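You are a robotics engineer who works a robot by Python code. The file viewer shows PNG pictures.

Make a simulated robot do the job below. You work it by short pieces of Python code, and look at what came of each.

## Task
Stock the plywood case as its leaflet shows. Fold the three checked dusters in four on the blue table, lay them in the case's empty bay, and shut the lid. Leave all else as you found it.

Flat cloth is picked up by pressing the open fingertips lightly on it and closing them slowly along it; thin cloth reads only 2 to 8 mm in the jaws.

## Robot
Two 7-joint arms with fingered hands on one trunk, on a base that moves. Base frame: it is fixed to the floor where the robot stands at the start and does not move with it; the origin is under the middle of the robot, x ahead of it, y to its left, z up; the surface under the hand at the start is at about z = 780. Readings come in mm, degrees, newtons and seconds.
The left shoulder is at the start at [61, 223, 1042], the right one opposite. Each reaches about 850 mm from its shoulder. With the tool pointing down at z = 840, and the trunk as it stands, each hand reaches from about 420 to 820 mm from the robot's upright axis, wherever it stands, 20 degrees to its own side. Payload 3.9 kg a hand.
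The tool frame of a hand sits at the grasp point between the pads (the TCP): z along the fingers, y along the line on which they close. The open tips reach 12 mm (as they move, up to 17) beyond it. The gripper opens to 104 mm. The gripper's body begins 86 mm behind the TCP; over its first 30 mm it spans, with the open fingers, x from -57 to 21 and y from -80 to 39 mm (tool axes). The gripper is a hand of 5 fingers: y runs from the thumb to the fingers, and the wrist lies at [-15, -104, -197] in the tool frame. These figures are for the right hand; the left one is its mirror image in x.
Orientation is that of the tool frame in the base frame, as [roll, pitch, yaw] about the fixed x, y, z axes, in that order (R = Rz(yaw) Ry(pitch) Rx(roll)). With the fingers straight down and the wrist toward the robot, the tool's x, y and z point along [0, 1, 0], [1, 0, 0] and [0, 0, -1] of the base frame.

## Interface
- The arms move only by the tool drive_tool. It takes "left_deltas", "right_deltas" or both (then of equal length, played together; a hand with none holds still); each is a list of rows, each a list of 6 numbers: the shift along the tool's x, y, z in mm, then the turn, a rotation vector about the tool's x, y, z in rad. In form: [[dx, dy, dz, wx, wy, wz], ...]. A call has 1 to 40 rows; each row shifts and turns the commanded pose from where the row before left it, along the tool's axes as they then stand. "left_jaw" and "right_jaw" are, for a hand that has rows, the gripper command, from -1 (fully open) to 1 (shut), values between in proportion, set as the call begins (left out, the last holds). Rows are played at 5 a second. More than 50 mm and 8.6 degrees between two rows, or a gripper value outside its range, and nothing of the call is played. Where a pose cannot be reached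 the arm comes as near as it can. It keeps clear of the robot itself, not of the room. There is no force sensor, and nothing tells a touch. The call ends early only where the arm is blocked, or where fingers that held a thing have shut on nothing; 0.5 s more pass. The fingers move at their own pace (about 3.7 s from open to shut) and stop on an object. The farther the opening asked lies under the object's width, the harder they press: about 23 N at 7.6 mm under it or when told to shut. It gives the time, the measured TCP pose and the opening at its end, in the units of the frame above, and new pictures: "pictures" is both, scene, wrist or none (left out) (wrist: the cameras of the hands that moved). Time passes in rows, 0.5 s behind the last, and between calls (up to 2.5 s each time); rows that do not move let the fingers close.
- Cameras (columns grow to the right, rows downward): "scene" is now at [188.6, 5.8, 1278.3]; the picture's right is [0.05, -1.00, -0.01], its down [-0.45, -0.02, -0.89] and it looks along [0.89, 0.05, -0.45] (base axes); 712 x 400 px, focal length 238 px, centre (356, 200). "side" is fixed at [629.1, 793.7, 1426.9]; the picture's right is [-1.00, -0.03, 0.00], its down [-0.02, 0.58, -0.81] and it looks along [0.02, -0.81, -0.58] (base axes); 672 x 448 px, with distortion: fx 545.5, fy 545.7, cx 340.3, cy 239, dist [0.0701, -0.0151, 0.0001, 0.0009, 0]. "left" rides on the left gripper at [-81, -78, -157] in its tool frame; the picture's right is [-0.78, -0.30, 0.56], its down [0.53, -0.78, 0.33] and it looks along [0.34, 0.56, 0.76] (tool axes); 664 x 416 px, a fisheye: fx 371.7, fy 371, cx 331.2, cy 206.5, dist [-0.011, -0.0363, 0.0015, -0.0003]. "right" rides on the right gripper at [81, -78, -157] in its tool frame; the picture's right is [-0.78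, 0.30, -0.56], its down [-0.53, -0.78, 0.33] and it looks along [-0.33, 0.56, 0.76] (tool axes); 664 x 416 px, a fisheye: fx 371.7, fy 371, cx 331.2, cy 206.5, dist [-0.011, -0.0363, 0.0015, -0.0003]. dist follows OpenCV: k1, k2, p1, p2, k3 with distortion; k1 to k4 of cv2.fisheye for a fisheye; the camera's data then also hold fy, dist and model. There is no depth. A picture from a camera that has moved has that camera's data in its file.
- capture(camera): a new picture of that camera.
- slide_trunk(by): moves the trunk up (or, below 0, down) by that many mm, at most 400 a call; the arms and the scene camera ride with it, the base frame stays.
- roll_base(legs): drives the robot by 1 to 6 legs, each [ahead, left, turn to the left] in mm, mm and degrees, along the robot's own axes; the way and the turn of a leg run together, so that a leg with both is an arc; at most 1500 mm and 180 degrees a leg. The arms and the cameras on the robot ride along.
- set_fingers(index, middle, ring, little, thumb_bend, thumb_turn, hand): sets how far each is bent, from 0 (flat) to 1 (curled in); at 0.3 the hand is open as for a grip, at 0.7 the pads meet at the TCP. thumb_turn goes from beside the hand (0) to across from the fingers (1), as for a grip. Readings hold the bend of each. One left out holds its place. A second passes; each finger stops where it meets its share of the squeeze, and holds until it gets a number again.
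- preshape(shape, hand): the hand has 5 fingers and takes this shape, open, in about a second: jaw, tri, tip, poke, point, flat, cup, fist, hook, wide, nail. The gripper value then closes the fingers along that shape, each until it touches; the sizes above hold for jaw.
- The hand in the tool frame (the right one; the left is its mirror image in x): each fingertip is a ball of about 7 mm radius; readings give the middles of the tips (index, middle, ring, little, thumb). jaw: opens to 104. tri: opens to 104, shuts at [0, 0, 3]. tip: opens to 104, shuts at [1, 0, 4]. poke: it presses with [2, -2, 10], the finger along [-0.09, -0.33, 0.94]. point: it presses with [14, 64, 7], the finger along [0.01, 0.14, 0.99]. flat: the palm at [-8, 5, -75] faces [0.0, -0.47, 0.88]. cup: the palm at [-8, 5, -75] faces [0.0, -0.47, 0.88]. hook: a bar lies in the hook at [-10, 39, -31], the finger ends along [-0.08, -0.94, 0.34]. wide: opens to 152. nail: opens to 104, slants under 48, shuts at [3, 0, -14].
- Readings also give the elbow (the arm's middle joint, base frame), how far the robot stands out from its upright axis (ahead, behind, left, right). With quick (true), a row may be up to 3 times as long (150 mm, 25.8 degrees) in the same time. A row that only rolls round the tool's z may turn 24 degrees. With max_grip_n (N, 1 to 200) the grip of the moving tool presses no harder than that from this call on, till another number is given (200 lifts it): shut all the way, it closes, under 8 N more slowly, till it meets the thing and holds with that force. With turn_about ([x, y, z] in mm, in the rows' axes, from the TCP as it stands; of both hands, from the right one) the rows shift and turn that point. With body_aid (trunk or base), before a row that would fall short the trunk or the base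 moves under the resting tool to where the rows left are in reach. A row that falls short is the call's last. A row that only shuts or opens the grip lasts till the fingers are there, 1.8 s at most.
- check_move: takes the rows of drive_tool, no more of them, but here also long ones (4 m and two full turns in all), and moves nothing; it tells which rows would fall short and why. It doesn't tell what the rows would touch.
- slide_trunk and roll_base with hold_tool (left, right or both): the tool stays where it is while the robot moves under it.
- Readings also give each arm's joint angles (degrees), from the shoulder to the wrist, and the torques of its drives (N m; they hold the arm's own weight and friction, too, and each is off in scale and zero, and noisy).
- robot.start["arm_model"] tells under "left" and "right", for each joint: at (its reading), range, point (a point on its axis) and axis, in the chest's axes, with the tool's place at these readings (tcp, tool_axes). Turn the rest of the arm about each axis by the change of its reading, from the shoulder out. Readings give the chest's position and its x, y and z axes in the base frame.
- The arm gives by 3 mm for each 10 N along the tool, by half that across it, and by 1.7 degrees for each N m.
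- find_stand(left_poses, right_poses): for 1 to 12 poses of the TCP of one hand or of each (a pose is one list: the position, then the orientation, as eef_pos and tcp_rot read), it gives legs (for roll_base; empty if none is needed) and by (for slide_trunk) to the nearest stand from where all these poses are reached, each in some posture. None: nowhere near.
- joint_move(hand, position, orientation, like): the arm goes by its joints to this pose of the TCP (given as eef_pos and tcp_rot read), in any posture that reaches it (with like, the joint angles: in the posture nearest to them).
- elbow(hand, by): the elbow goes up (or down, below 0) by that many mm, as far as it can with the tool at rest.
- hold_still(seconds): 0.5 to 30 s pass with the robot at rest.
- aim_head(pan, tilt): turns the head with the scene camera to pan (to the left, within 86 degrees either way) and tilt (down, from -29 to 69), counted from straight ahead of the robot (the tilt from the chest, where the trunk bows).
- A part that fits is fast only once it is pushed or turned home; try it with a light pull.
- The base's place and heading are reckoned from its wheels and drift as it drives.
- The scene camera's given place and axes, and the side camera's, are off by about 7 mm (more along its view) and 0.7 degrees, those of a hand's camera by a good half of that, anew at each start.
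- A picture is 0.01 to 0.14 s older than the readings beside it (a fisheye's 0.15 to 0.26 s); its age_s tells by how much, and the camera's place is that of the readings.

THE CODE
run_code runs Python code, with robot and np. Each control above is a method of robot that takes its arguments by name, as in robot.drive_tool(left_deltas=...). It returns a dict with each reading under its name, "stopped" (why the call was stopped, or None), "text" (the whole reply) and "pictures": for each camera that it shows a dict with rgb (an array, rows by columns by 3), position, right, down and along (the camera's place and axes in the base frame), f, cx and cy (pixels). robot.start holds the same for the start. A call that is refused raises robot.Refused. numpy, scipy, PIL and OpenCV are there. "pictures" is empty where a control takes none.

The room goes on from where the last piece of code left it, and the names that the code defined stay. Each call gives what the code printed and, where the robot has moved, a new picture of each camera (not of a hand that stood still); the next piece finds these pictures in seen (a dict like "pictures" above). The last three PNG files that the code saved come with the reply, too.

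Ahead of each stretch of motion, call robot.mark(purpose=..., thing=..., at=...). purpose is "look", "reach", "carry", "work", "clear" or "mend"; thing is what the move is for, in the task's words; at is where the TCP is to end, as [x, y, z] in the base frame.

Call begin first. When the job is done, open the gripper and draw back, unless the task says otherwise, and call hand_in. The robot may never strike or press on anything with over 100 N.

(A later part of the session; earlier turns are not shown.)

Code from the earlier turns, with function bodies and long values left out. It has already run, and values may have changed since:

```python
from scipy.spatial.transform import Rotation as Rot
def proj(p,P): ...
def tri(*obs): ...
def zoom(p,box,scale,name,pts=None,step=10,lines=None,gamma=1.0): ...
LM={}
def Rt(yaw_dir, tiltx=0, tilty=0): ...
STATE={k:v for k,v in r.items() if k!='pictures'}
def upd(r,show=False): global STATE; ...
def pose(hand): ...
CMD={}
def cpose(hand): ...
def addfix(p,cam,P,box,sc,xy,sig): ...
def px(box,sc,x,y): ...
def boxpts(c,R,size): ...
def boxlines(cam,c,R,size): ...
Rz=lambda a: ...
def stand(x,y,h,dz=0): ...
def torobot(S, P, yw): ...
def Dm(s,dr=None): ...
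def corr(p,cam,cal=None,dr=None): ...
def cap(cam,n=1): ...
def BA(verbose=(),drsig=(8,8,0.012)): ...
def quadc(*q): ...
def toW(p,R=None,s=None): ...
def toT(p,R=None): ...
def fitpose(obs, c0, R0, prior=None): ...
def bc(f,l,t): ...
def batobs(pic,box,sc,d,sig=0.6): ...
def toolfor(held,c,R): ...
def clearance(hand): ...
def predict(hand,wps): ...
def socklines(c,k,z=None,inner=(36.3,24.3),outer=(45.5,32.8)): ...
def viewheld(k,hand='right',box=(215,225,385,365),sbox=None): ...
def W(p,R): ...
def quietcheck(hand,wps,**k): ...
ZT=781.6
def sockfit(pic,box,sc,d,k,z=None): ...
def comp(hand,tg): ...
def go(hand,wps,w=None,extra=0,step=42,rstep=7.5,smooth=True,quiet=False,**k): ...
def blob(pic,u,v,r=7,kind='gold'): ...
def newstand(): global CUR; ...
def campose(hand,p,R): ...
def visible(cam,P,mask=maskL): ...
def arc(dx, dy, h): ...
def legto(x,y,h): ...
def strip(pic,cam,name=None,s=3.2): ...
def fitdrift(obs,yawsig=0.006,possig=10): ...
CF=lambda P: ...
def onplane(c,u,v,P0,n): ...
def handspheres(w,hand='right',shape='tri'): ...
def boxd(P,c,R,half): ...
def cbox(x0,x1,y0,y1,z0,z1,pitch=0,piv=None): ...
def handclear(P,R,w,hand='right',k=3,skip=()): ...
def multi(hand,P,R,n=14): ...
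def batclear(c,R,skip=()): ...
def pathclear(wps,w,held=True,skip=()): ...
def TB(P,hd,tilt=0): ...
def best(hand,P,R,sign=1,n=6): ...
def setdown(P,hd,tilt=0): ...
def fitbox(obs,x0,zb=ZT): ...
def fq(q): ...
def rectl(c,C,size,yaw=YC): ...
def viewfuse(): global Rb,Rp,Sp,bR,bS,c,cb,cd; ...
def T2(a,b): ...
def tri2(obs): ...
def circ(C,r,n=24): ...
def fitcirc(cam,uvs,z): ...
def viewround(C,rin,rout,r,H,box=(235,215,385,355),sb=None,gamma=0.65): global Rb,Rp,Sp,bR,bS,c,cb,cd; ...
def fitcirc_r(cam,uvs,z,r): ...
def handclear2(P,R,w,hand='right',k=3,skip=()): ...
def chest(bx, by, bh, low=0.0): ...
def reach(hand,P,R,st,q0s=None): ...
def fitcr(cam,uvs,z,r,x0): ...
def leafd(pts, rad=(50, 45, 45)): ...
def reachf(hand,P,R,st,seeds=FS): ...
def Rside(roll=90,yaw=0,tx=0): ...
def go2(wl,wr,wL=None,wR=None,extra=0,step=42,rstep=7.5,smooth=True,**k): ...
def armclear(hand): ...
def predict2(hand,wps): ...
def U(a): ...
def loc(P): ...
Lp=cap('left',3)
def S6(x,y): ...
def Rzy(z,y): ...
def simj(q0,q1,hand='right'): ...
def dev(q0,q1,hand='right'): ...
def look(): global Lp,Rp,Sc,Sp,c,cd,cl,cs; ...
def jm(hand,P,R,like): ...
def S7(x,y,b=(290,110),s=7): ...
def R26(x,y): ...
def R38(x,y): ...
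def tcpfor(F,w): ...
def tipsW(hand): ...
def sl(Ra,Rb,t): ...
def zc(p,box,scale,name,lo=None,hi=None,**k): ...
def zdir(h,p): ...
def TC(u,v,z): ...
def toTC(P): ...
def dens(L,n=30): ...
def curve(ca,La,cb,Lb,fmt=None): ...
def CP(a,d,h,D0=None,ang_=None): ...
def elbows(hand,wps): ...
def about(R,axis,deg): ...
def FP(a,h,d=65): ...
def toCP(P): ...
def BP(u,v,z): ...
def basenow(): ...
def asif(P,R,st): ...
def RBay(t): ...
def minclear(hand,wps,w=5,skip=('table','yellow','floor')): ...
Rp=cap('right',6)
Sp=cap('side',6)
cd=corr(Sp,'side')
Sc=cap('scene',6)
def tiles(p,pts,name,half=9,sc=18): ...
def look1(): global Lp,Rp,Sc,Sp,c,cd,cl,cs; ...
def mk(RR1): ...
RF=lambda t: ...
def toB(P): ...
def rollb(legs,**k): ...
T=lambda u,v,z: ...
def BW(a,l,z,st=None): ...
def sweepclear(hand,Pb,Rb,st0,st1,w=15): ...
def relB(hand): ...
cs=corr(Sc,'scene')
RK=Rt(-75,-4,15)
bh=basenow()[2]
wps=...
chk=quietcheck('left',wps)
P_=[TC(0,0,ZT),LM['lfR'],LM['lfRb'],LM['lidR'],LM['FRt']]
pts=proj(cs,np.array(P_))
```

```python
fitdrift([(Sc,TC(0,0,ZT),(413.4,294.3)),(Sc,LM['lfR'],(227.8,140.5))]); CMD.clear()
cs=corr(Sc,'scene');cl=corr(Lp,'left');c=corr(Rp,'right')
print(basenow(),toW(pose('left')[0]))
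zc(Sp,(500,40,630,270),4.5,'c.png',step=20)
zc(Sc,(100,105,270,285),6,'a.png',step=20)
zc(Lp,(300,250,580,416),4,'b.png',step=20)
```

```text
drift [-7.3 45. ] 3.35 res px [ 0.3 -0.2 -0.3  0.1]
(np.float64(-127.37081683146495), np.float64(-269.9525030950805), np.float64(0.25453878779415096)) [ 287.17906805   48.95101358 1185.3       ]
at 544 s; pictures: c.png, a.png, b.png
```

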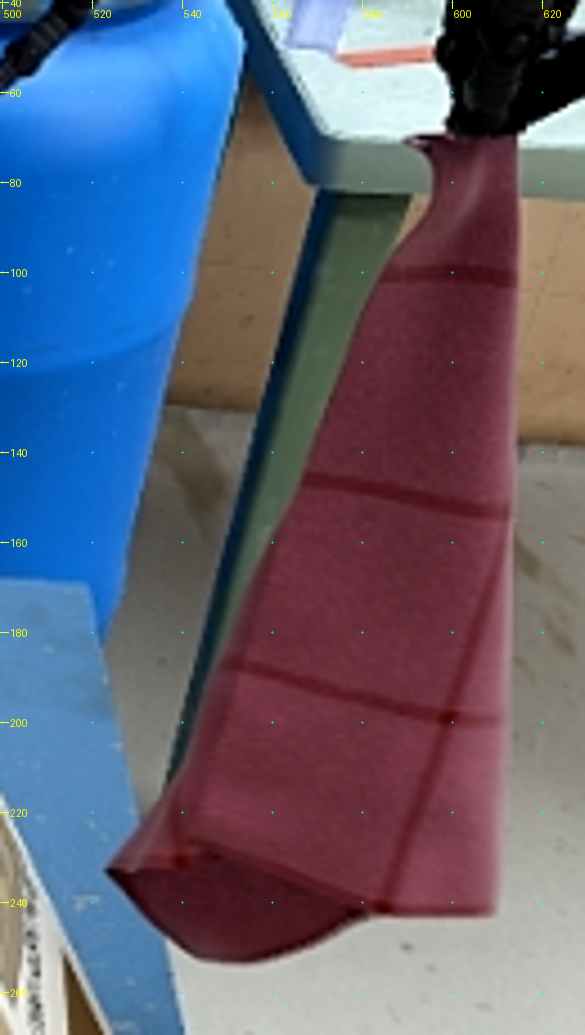

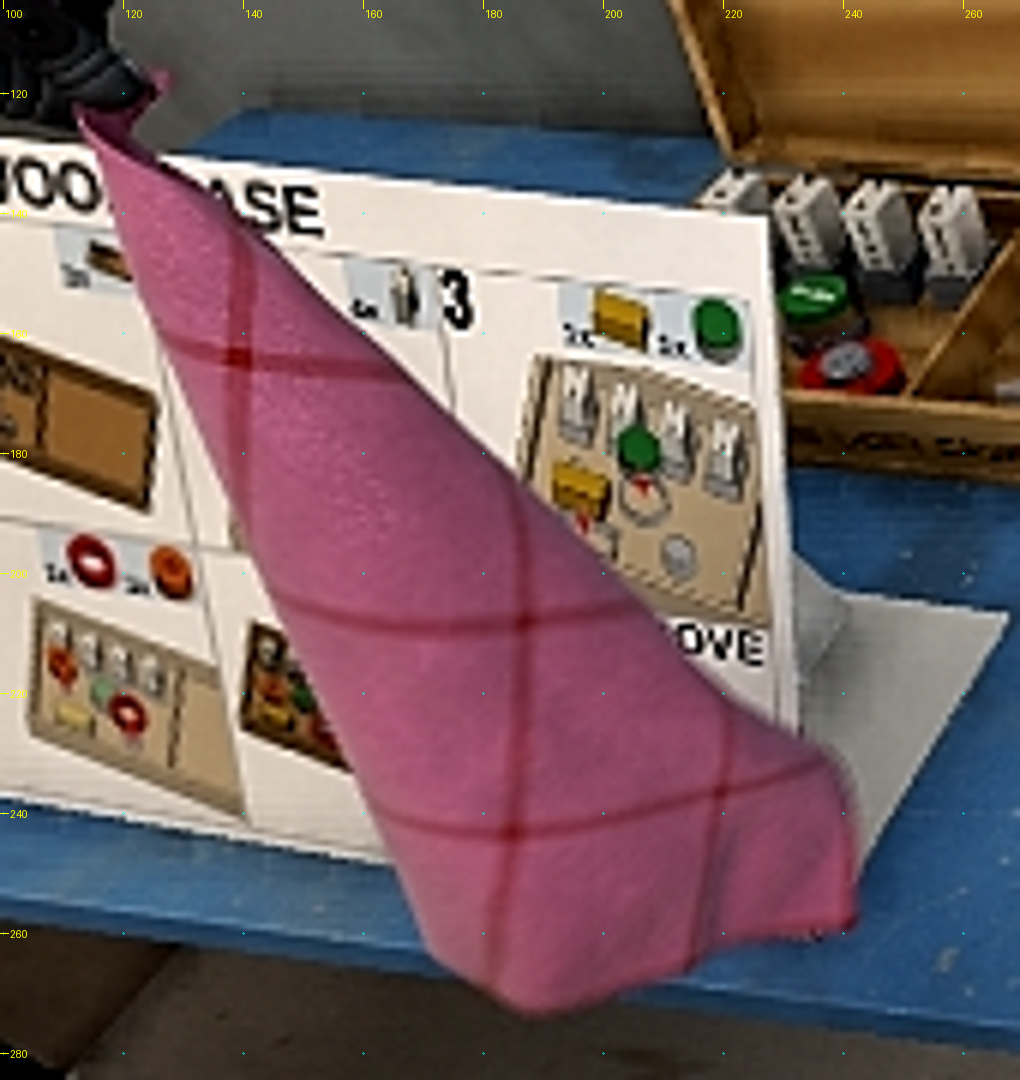

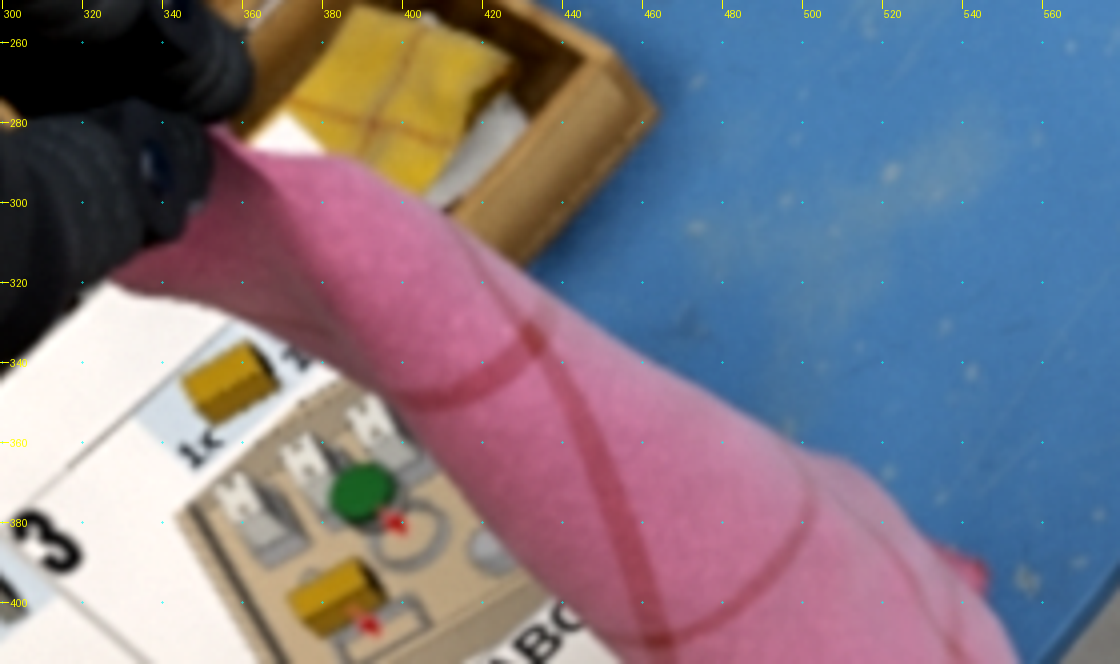

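```python
P0=toW(pose('left')[0])
for n,obs in [('lowest?',[(cs,241,259),(cd,523,233)]),('lowest? b',[(cs,241,259),(cd,552,253)]),('lowest l',[(cs,241,259),(cl,545,394)]),('cross 1,1',[(cs,139.5,164),(cl,432,335)]),('bot edge line1',[(cs,181,270),(cd,585,242)]),('bulge',[(cs,237,231),(cd,523,233)]),('bulge l',[(cs,237,231),(cl,513,367)])]:
    X,e=tri(*obs); print(n,X,(X-P0).round(0),e)
```

```text
lowest? [296.6 -13.9 848. ] [   9.  -63. -337.] [[6.8, -8.8], [12.4, 6.3]]
lowest? b [275.4   4.1 835.1] [ -12.  -45. -350.] [[-1.9, 2.2], [-3.2, -1.6]]
lowest l [284.5  -1.4 839.7] [  -3.  -50. -346.] [[1.1, -2.3], [2.5, 3.1]]
cross 1,1 [ 268.2   40.4 1124.1] [-19.  -9. -61.] [[0.1, -0.4], [0.6, 0.7]]
bot edge line1 [235.2  70.9 898.2] [ -52.   22. -287.] [[7.3, -6.7], [10.7, 3.6]]
bulge [330.2  11.7 878.8] [  43.  -37. -306.] [[0.1, -0.1], [0.2, 0.1]]
bulge l [318.4  -2.3 901.6] [  31.  -51. -284.] [[0.8, -2.0], [2.4, 2.9]]
at 544 s; pictures: none, as the robot has not moved
```

```python
def Rside(h,p,roll_=0):
    R=Rzy(zdir(h,p),U(h-90)); return R@Rot.from_euler('z',roll_,degrees=True).as_matrix()
print(STATE['right_joint angles'],toW(pose('right')[0]))
print([ (j['range']) for j in robot.start['arm_model']['right']['joints']] if 'joints' in robot.start['arm_model']['right'] else robot.start['arm_model']['right'].keys())
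for hl in (0,-15):
  for hr,pr in [(30,20),(40,20),(40,10)]:
    wl=[W([330,-100,1240],Rt((hl-35)/2,-30)),W([410,-270,1275],Rt(hl,-32))]
    Rr=Rside(hr,pr)
    wr=[W([300,-540,950],sl(toW(*cpose('right'))[1],Rr,0.5)),W(np.array([415,-330,945])-90*Rr[:,2]+[0,-25,0],Rr)]
    print(hl,hr,pr,go2(wl,wr,check=True)[:300])
```

```text
[44.0, 118.0, -61.1, 133.1, 11.5, -8.9, 87.9] [ 259.20074671 -671.72093921  969.2       ]
dict_keys(['at', 'range', 'point', 'axis', 'slides', 'tcp', 'tool_axes'])
0 30 20 right hand would fall short: row 8, 9, 10, 11, 12, 13, 14, 15 (row 8: joint 3, 7 at its end (1 is at the shoulder); short by 15.0 mm and 6.0 degrees; another posture of the arm reaches the last pose; with body_aid the robot looks for a place from which the rows are in reach)
0 40 20 right hand would fall short: row 8, 9, 10, 11, 12, 13, 14, 15 (row 8: joint 3, 7 at its end (1 is at the shoulder); short by 16.0 mm and 6.0 degrees; another posture of the arm reaches the last pose; with body_aid the robot looks for a place from which the rows are in reach)
0 40 10 every row is in reach
-15 30 20 right hand would fall short: row 8, 9, 10, 11, 12, 13, 14, 15 (row 8: joint 3, 7 at its end (1 is at the shoulder); short by 15.0 mm and 6.0 degrees; another posture of the arm reaches the last pose; with body_aid the robot looks for a place from which the rows are in reach)
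-15 40 20 right hand would fall short: row 8, 9, 10, 11, 12, 13, 14, 15 (row 8: joint 3, 7 at its end (1 is at the shoulder); short by 16.0 mm and 6.0 degrees; another posture of the arm reaches the last pose; with body_aid the robot looks for a place from which the rows are in reach)
-15 40 10 every row is in reach
at 546 s; pictures: scene, side
```

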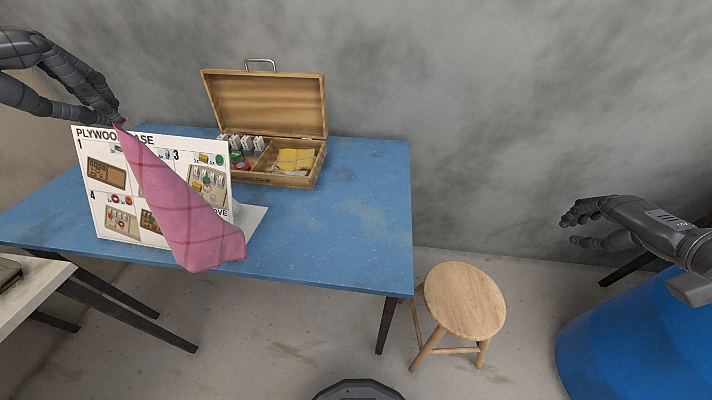

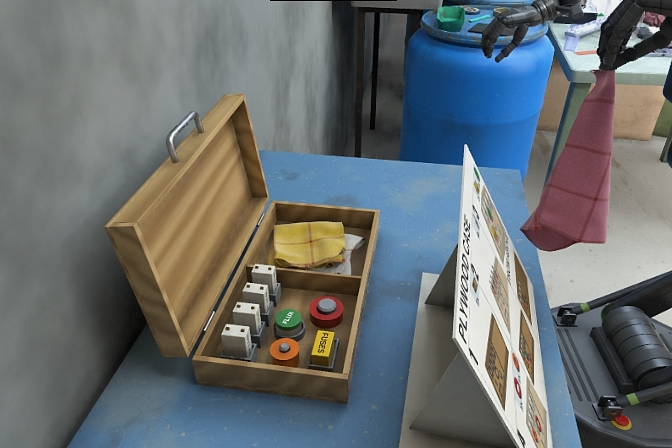

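```python
print(robot.start['arm_model']['right']['range'])
wl=[W([300,-80,1235],Rt(-22,-30)),W([400,-265,1280],Rt(5,-32))]
chk=quietcheck('left',wl); print(chk)
if chk.startswith('every'):
    robot.mark(purpose='carry',thing='pink duster',at=list(map(float,wl[-1][0])))
    r=go('left',wl,step=36)
    look()
    zoom(Sc,(280,0,480,260),4,'a.png',step=20)
    zoom(Sp,(400,0,600,150),5,'c.png',step=20)
```

```text
[[-66.0, 170.0], [-23.0, 147.0], [-147.0, 147.0], [2.0, 144.0], [-164.0, 164.0], [-115.0, 115.0], [-172.0, 172.0]]
every row is in reach
left t 548.7 W [ 401.2 -264.5 1279.6] [148.1, 0.1, 91.7] w 0.0 rows 10 err [ 1.2  0.4 -0.4] [ 0.1 -0.1 -0.1] q [ 123   15  -74   95   50 -100   74]
at 549 s; pictures: scene, left, side, a.png, c.png
```

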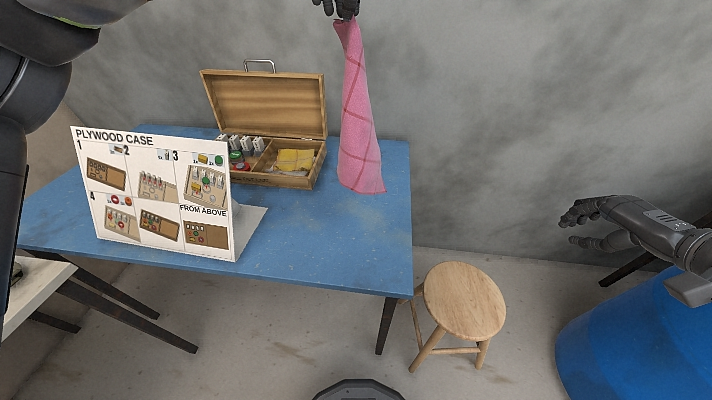

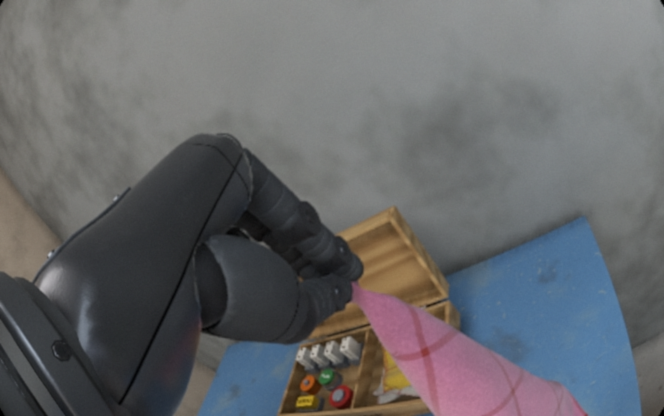

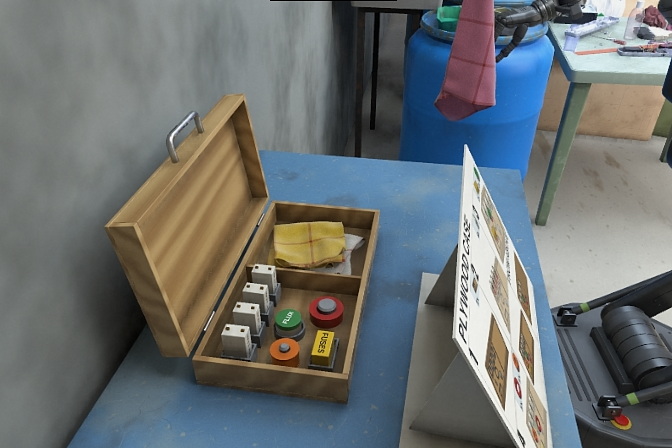

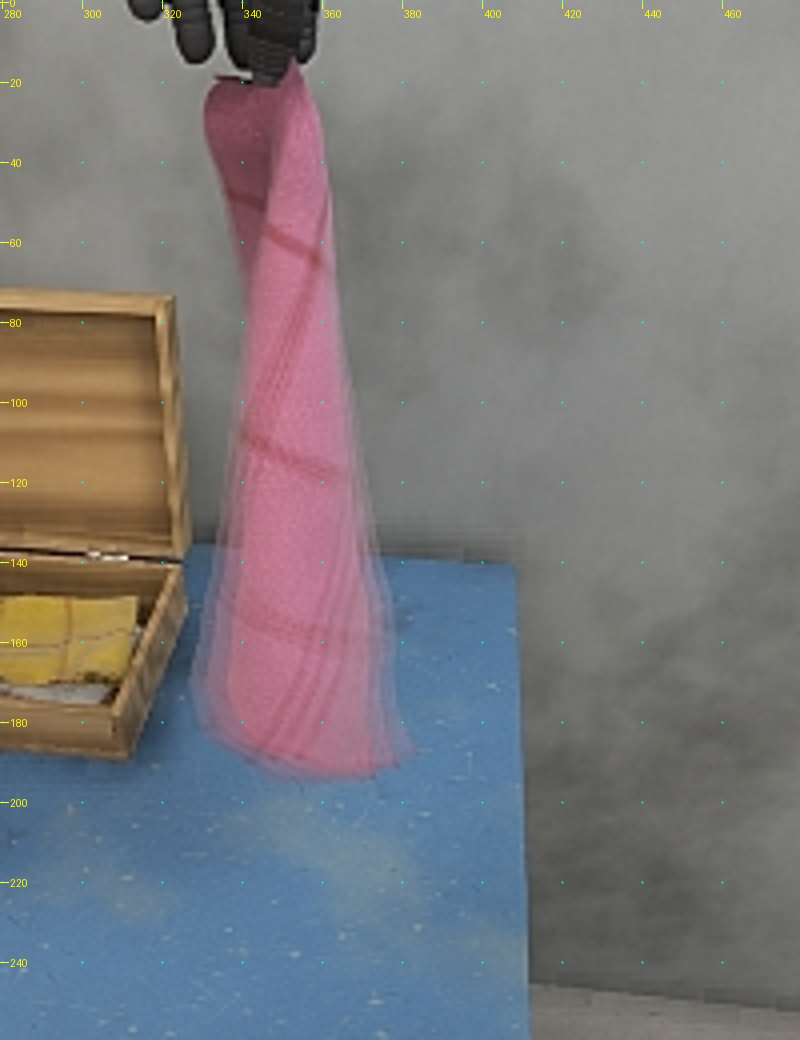

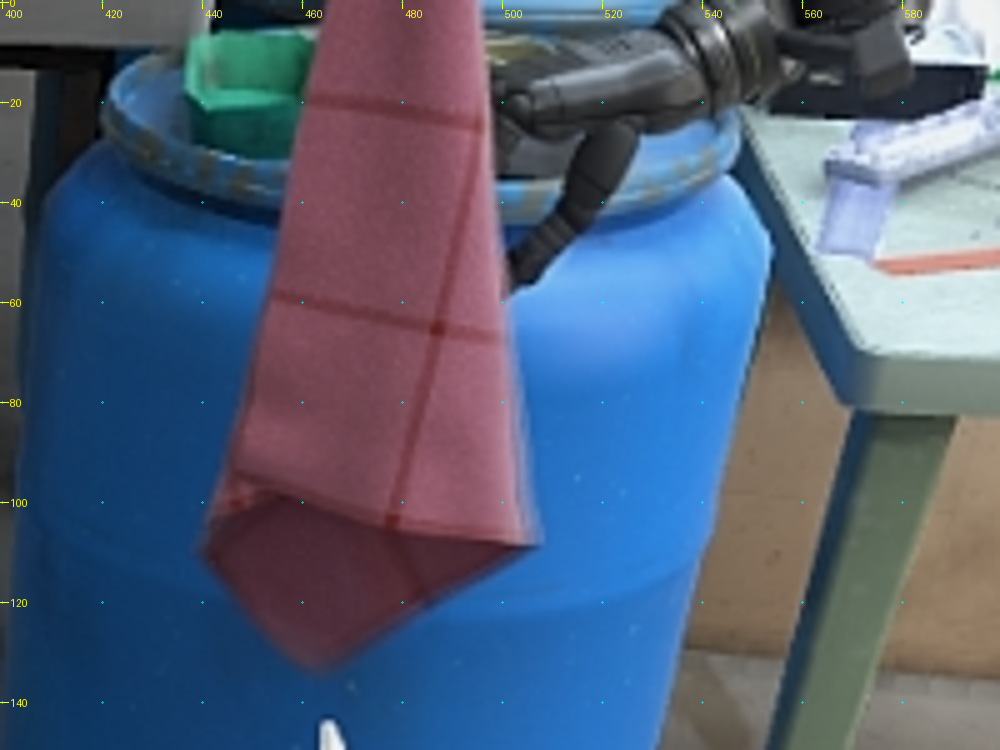

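```python
look1()
zc(Sc,(320,130,400,210),11,'a.png',step=10)
zc(Sp,(425,60,525,150),10,'c.png',step=10)
print(STATE['clock'])
```

```text
548.7
at 552 s; pictures: a.png, c.png
```

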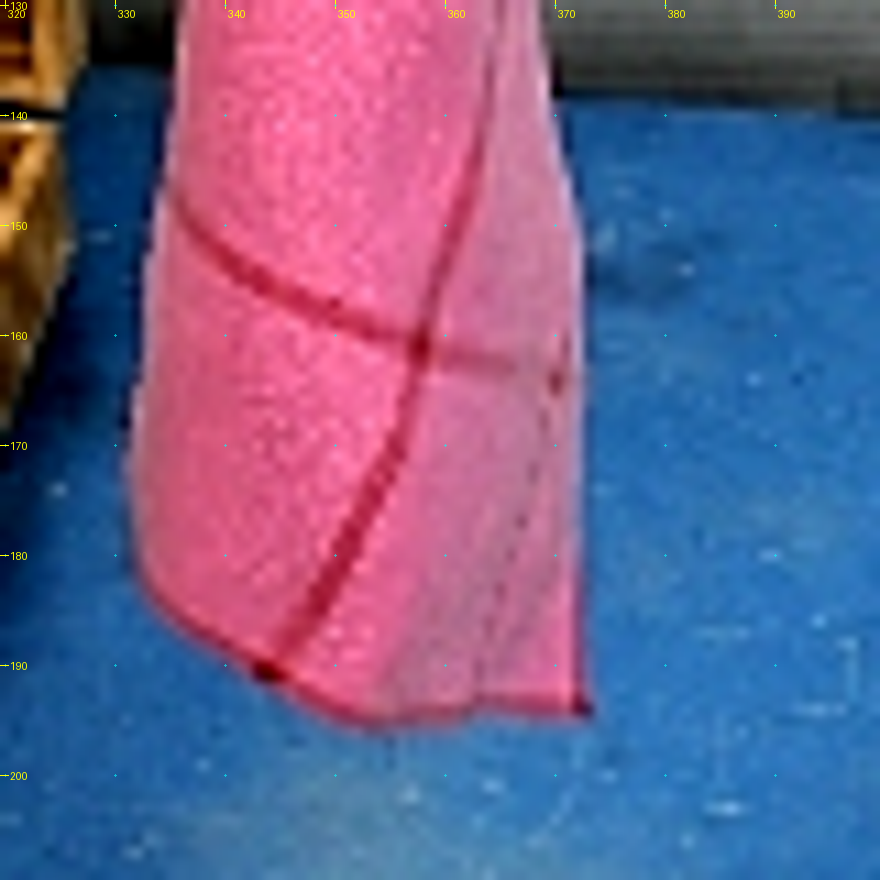

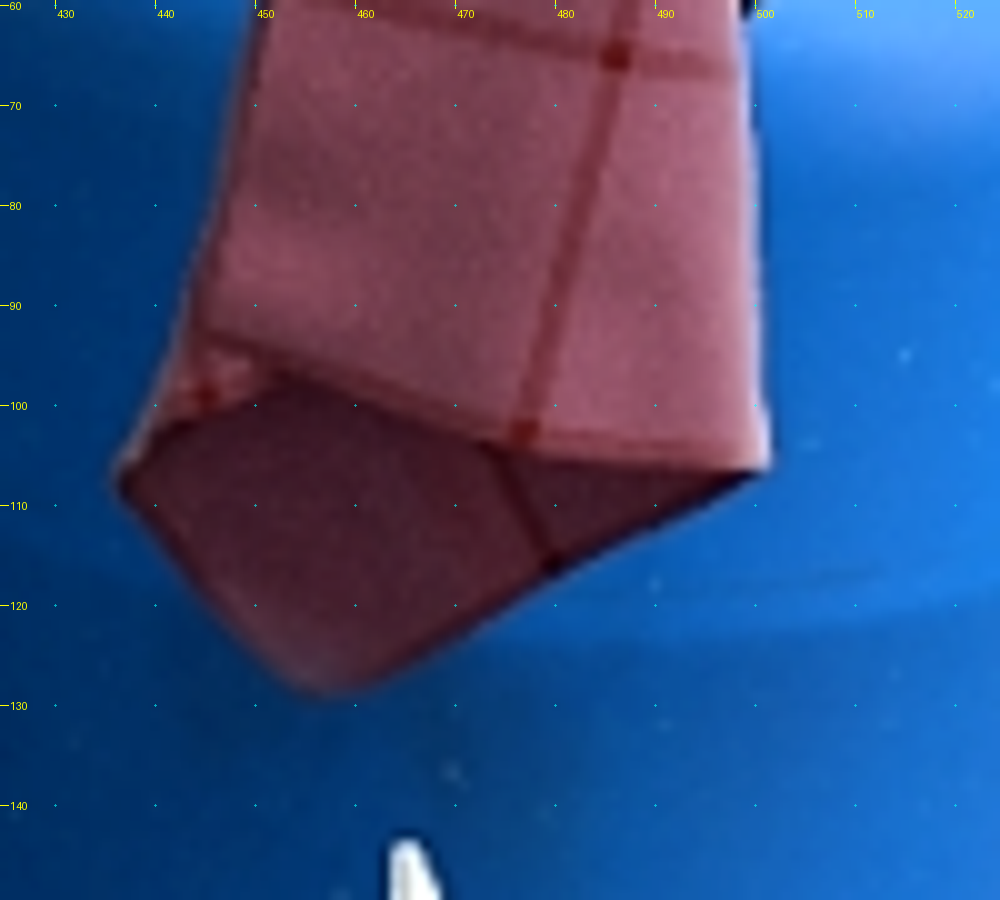

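```python
for n,obs in [('corner',[(cs,372.7,194),(cd,457,127)]),('near edge line3',[(cs,363,193.5),(cd,479.7,116)]),('near edge line2',[(cs,343.5,190.5),(cd,501,105.5)]),('far bulge',[(cs,371,160),(cd,436,108)])]:
    X,e=tri(*obs); print(n,X,e)
```

```text
corner [ 402.4 -311.6  928.2] [[-0.0, 0.0], [-0.0, -0.0]]
near edge line3 [ 365.3 -286.5  965.2] [[-0.2, 0.5], [-0.4, -0.5]]
near edge line2 [ 336.6 -246.9 1003.4] [[-0.1, 0.2], [-0.1, -0.2]]
far bulge [ 457.4 -305.2  979.8] [[-1.2, 2.9], [-1.8, -3.2]]
at 552 s; pictures: none, as the robot has not moved
```

```python
G=np.array([402,-299,946.])
R0=toW(*cpose('right'))[1]
nrm=np.array([-0.15,-0.85,0.5]); nrm/=np.linalg.norm(nrm)
for h,p in [(0,10),(10,15),(20,15),(20,25),(30,15),(10,30)]:
    Rr=Rzy(zdir(h,p),nrm)
    pre=G-75*Rr[:,2]+[0,-10,-10]
    wr=[W([330,-520,945],sl(R0,Rr,0.55)),W(pre,Rr),W(G,Rr)]
    print(h,p,np.degrees(np.arccos(Rr[:,1]@nrm)).round(),np.degrees(Rot.from_matrix(R0.T@Rr).magnitude()).round(),(G+Rr@[-15,-104,-197]).round(),quietcheck('right',wr)[:110],handclear(G,Rr,36,k=1),handclear(pre,Rr,36,k=1))
    predict2('right',wr)
```

```text
0 10 4.0 96.0 [ 220. -218.  846.] every row is in reach [('table', 25.3)] [('table', 54.0)]
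right ok True arm-leaf 233 margin 2 hand ('leaf', 229.8) q [  44.    4.  -79.   81.  -77. -107.  155.]
10 15 9.0 94.0 [ 219. -253.  826.] every row is in reach [('table', 6.0)] [('table', 32.1)]
right ok True arm-leaf 263 margin 2 hand ('front', 241.9) q [  50.   10.  -89.   83.  -74. -107.  164.]
20 15 17.0 90.0 [ 217. -290.  821.] every row is in reach [('table', 0.3)] [('table', 24.2)]
right ok True arm-leaf 298 margin 2 hand ('front', 243.7) q [  58.   16. -101.   87.  -68. -107.  170.]
20 25 10.0 98.0 [ 242. -283.  791.] right hand would fall short: row 14 (row 14: joint 7 at its end (1 is at the shoulder); short by 16.0 mm and 4 [('table', -37.4)] [('table', -14.8)]
right ok False arm-leaf 306 margin 2 hand ('front', 242.1) q [  53.   16.  -96.   79.  -79. -106.  170.]
30 15 24.0 87.0 [ 223. -327.  815.] every row is in reach [('table', -10.4)] [('table', 8.4)]
right ok False arm-leaf 325 margin 2 hand ('front', 245.5) q [ 40.  21. -77.  90. -90. -80. 170.]
10 30 0.0 106.0 [ 257. -248.  785.] right hand would fall short: row 15, 17 (row 15: joint 7 at its end (1 is at the shoulder); short by 18.0 mm a [('table', -45.1)] [('table', -23.7)]
right ok False arm-leaf 267 margin 2 hand ('front', 240.4) q [  49.   10.  -89.   69.  -84. -111.  170.]
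at 555 s; pictures: scene, side
```

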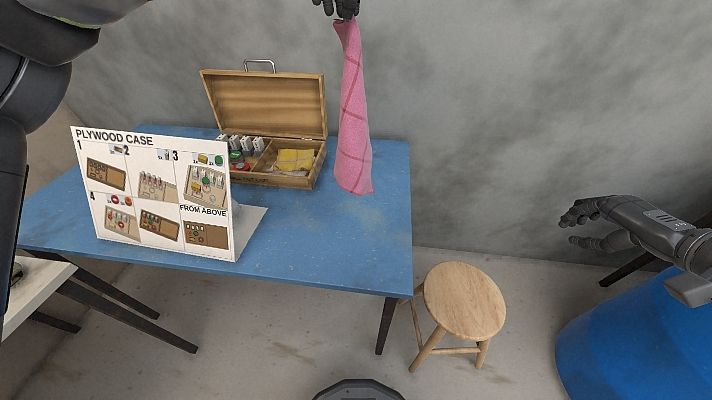

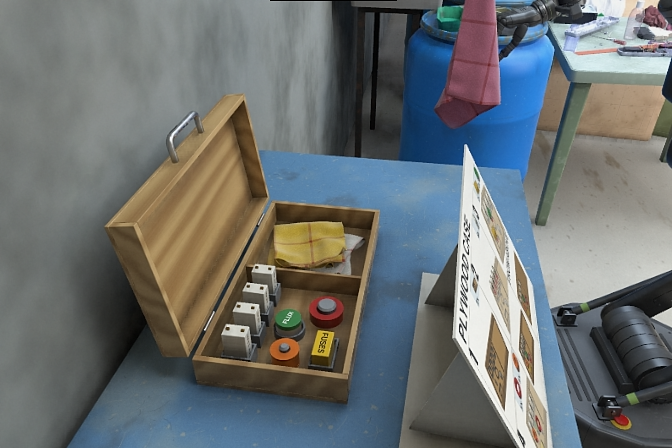

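```python
G=np.array([402,-299,996.])
nrm=np.array([-0.12,-0.88,0.45]); nrm/=np.linalg.norm(nrm)
Rr=Rzy(zdir(5,18),nrm)
pre=G-70*Rr[:,2]+[0,-8,-8]
wr=[W([335,-520,965],sl(R0,Rr,0.55)),W(pre,Rr)]
wl=[W([400,-265,1308],Rt(5,-32)),W([400,-265,1330],Rt(5,-32))]
chk=go2(wl,wr,check=True); print(chk); predict2('right',wr+[W(G,Rr)]); print(quietcheck('right',wr+[W(G,Rr)]),minclear('right',wr+[W(G,Rr)],36,skip=('yellow',)))
if chk.startswith('every'):
    robot.mark(purpose='reach',thing='pink duster',at=list(map(float,toT(G))))
    r=go2(wl,wr,wR=38)
    look1()
    zoom(Sc,(280,90,440,260),5,'a.png',step=20)
    zoom(Rp,(130,60,530,416),2.6,'b.png',step=20)
    zoom(Sp,(400,20,600,170),5,'c.png',step=20)
```

```text
every row is in reach
right ok True arm-leaf 244 margin 2 hand ('leaf', 241.5) q [  50.    8.  -82.   86.  -76. -108.  159.]
every row is in reach [('table', 46.6), ('leaf', 241.5), ('front', 262.7), ('right', 262.7), ('floor', 287.8)]
left t 559.3 W [ 401.  -264.  1329.8] w 0.0 rows 14 err [ 1.   0.9 -0.2] [ 0.1 -0.1 -0. ] q [ 128   12  -72   86   52 -100   68]
right t 559.3 W [ 333.9 -312.9  966.5] w 36.6 rows 14 err [-1.7 -0.   0.1] [0.1 0.2 0.1] q [  38   12  -80   96  -89 -108  155]
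at 560 s; pictures: scene, right, left, side, a.png, b.png, c.png
```

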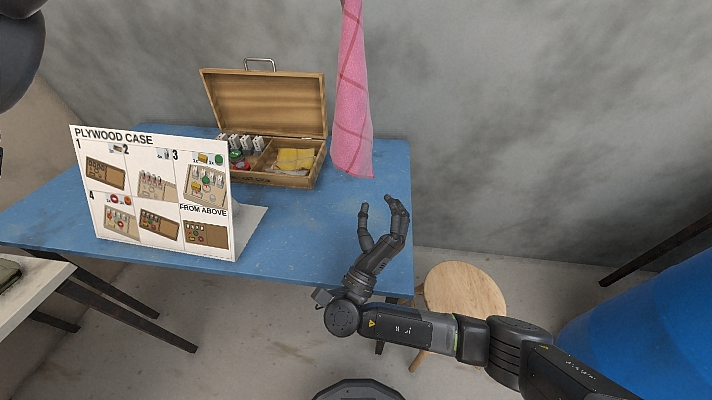

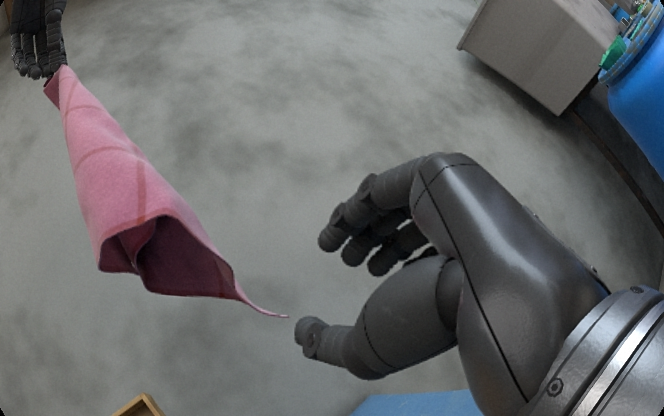

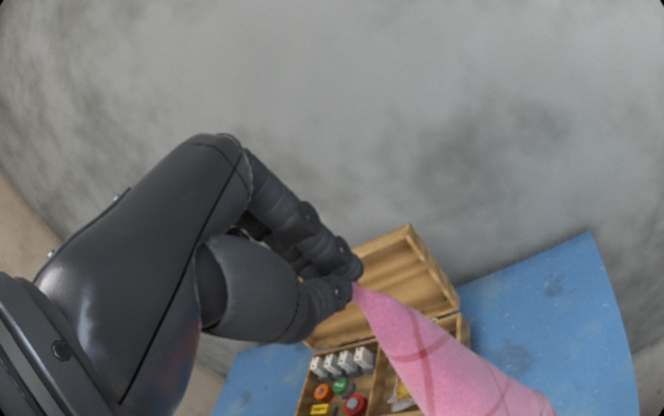

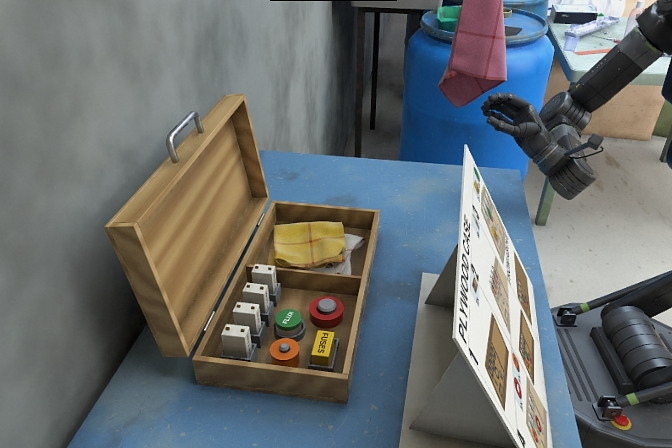

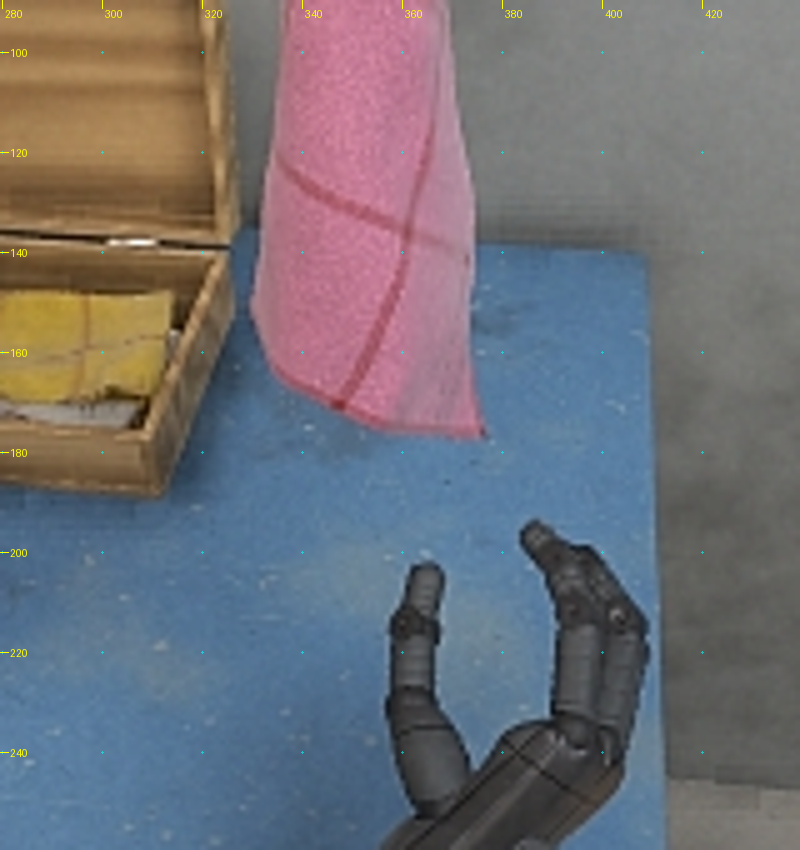

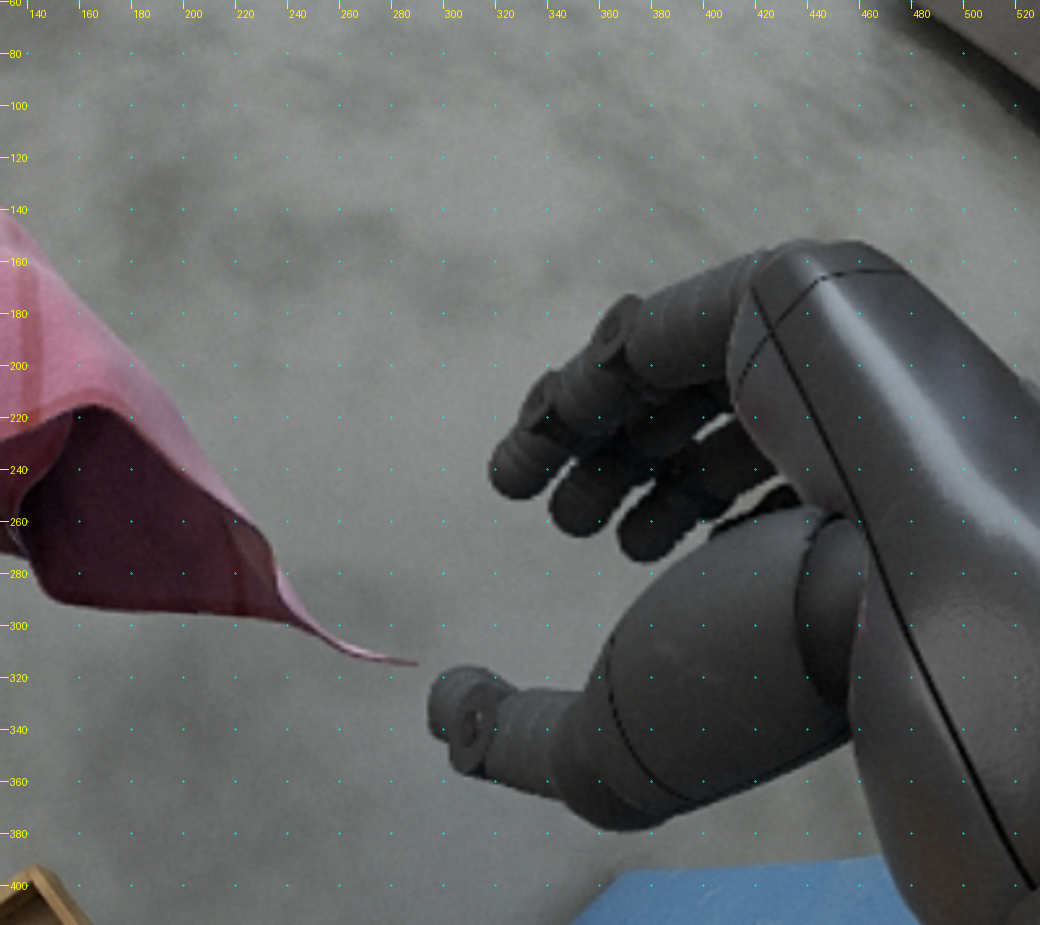

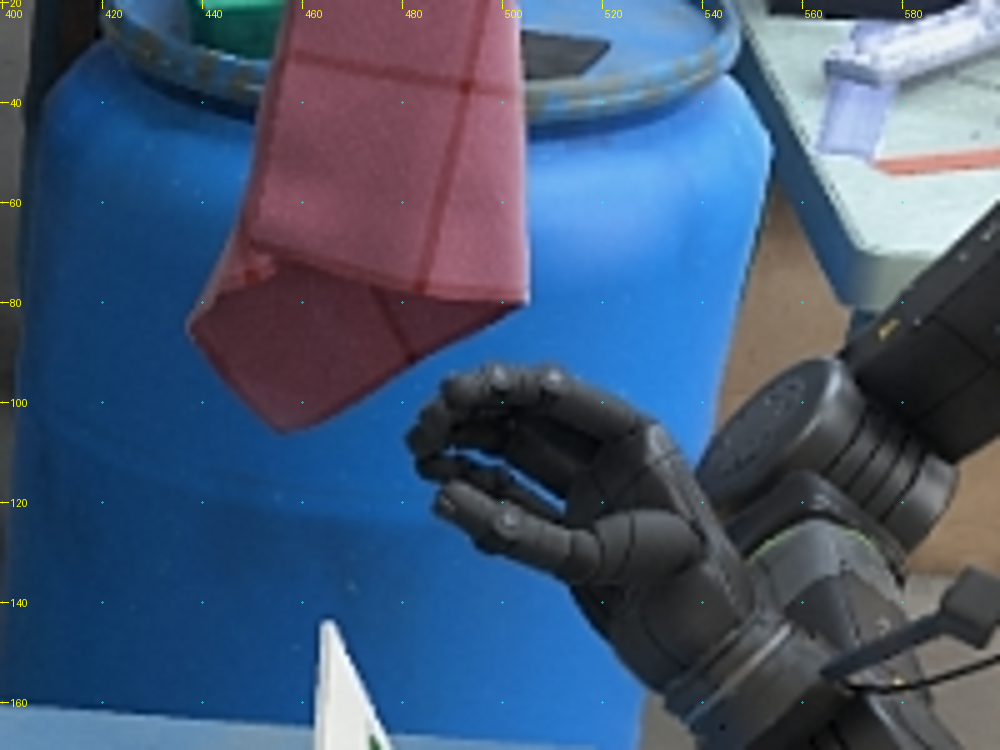

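```python
look1()
zc(Sc,(350,150,390,190),16,'a.png',step=10)
zc(Rp,(200,240,320,340),7,'b.png',step=10)
zc(Sp,(430,65,510,120),10,'c.png',step=10)
```

```text
at 562 s; pictures: a.png, b.png, c.png
```

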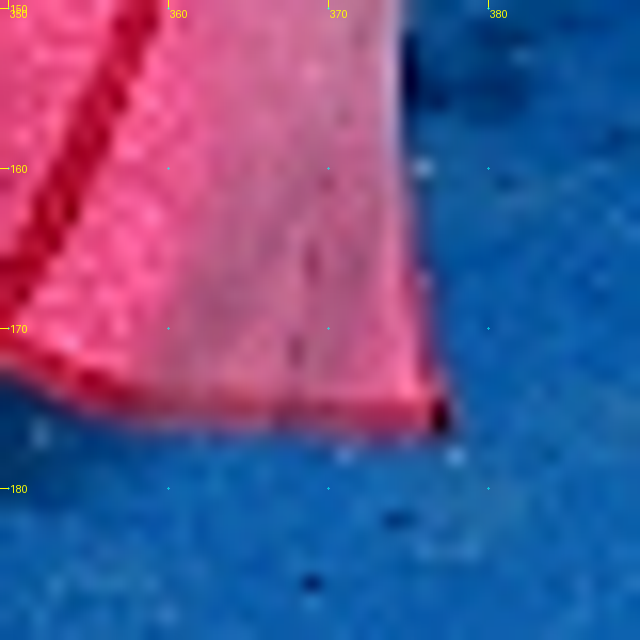

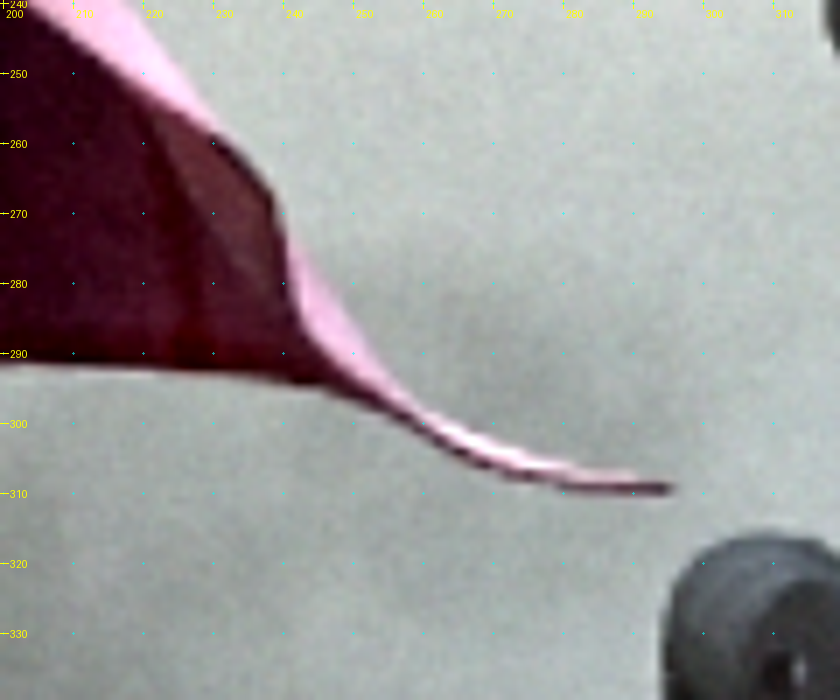

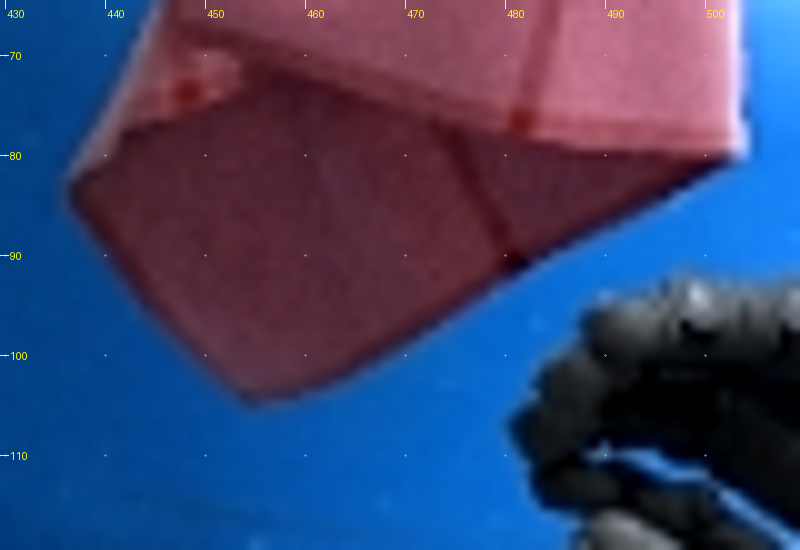

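```python
Pr,Rr_=toW(*pose('right'))
pts={}
for n,obs in [('corner',[(cs,377.5,176),(cd,455,105),(c,295.5,309.5)]),('corner sc',[(cs,377.5,176),(c,295.5,309.5)]),('near3',[(cs,367.5,175.7),(cd,481,90.7),(c,221,255)]),('far3',[(cd,436.5,84),(c,226,291)])]:
    X,e=tri(*obs); pts[n]=X; print(n,X,(Rr_.T@(X-Pr)).round(1),e)
```

```text
corner [ 411.9 -319.7  974.6] [-21.    4.1  75.7] [[0.2, 0.3], [-0.1, -0.3], [-0.8, 0.5]]
corner sc [ 412.4 -319.9  974.8] [-21.1   4.3  76.2] [[0.3, 0.1], [-0.8, 0.4]]
near3 [ 366.6 -290.7 1019. ] [43.5  2.5 49.2] [[-1.5, -1.4], [1.6, -1.4], [8.1, 4.5]]
far3 [ 458.1 -301.3 1026.2] [ 15.8   8.6 137.1] [[0.2, -0.4], [0.3, 0.9]]
at 562 s; pictures: none, as the robot has not moved
```

```python
Pc,Rc=toW(*cpose('right'))
G=Pc+Rr_@np.array([2,0,80.])
wr=[W(G,Rc)+(22,)]
chk=quietcheck('right',wr); print(chk,G)
if chk.startswith('every'):
    robot.mark(purpose='reach',thing='pink duster',at=list(map(float,toT(G))))
    r=go('right',wr)
    r=go('right',[W(G,Rc)],w=0,extra=1,max_grip_n=14)
    look1()
    zoom(Sc,(320,120,420,220),8,'a.png',step=20)
    zoom(Rp,(180,170,430,380),4,'b.png',step=20)
    zoom(Sp,(420,50,520,150),8,'c.png',step=20)
```

```text
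every row is in reach [ 410.76254478 -304.9241012   992.91032482]
right t 563.6 W [ 409.  -304.6  994.2] [56.3, -55.9, 120.8] w 36.6 rows 4 err [-1.8  0.4  1.3] [0.1 0.2 0.1] q [ 42   7 -72  86 -85 -99 159]
right t 566.1 W [ 408.8 -304.7  994. ] [56.3, -55.9, 120.8] w 0.0 rows 2 err [-2.   0.3  1.1] [0.1 0.2 0.1] q [ 42   7 -72  86 -85 -99 158]
at 566 s; pictures: scene, right, side, a.png, b.png, c.png
```

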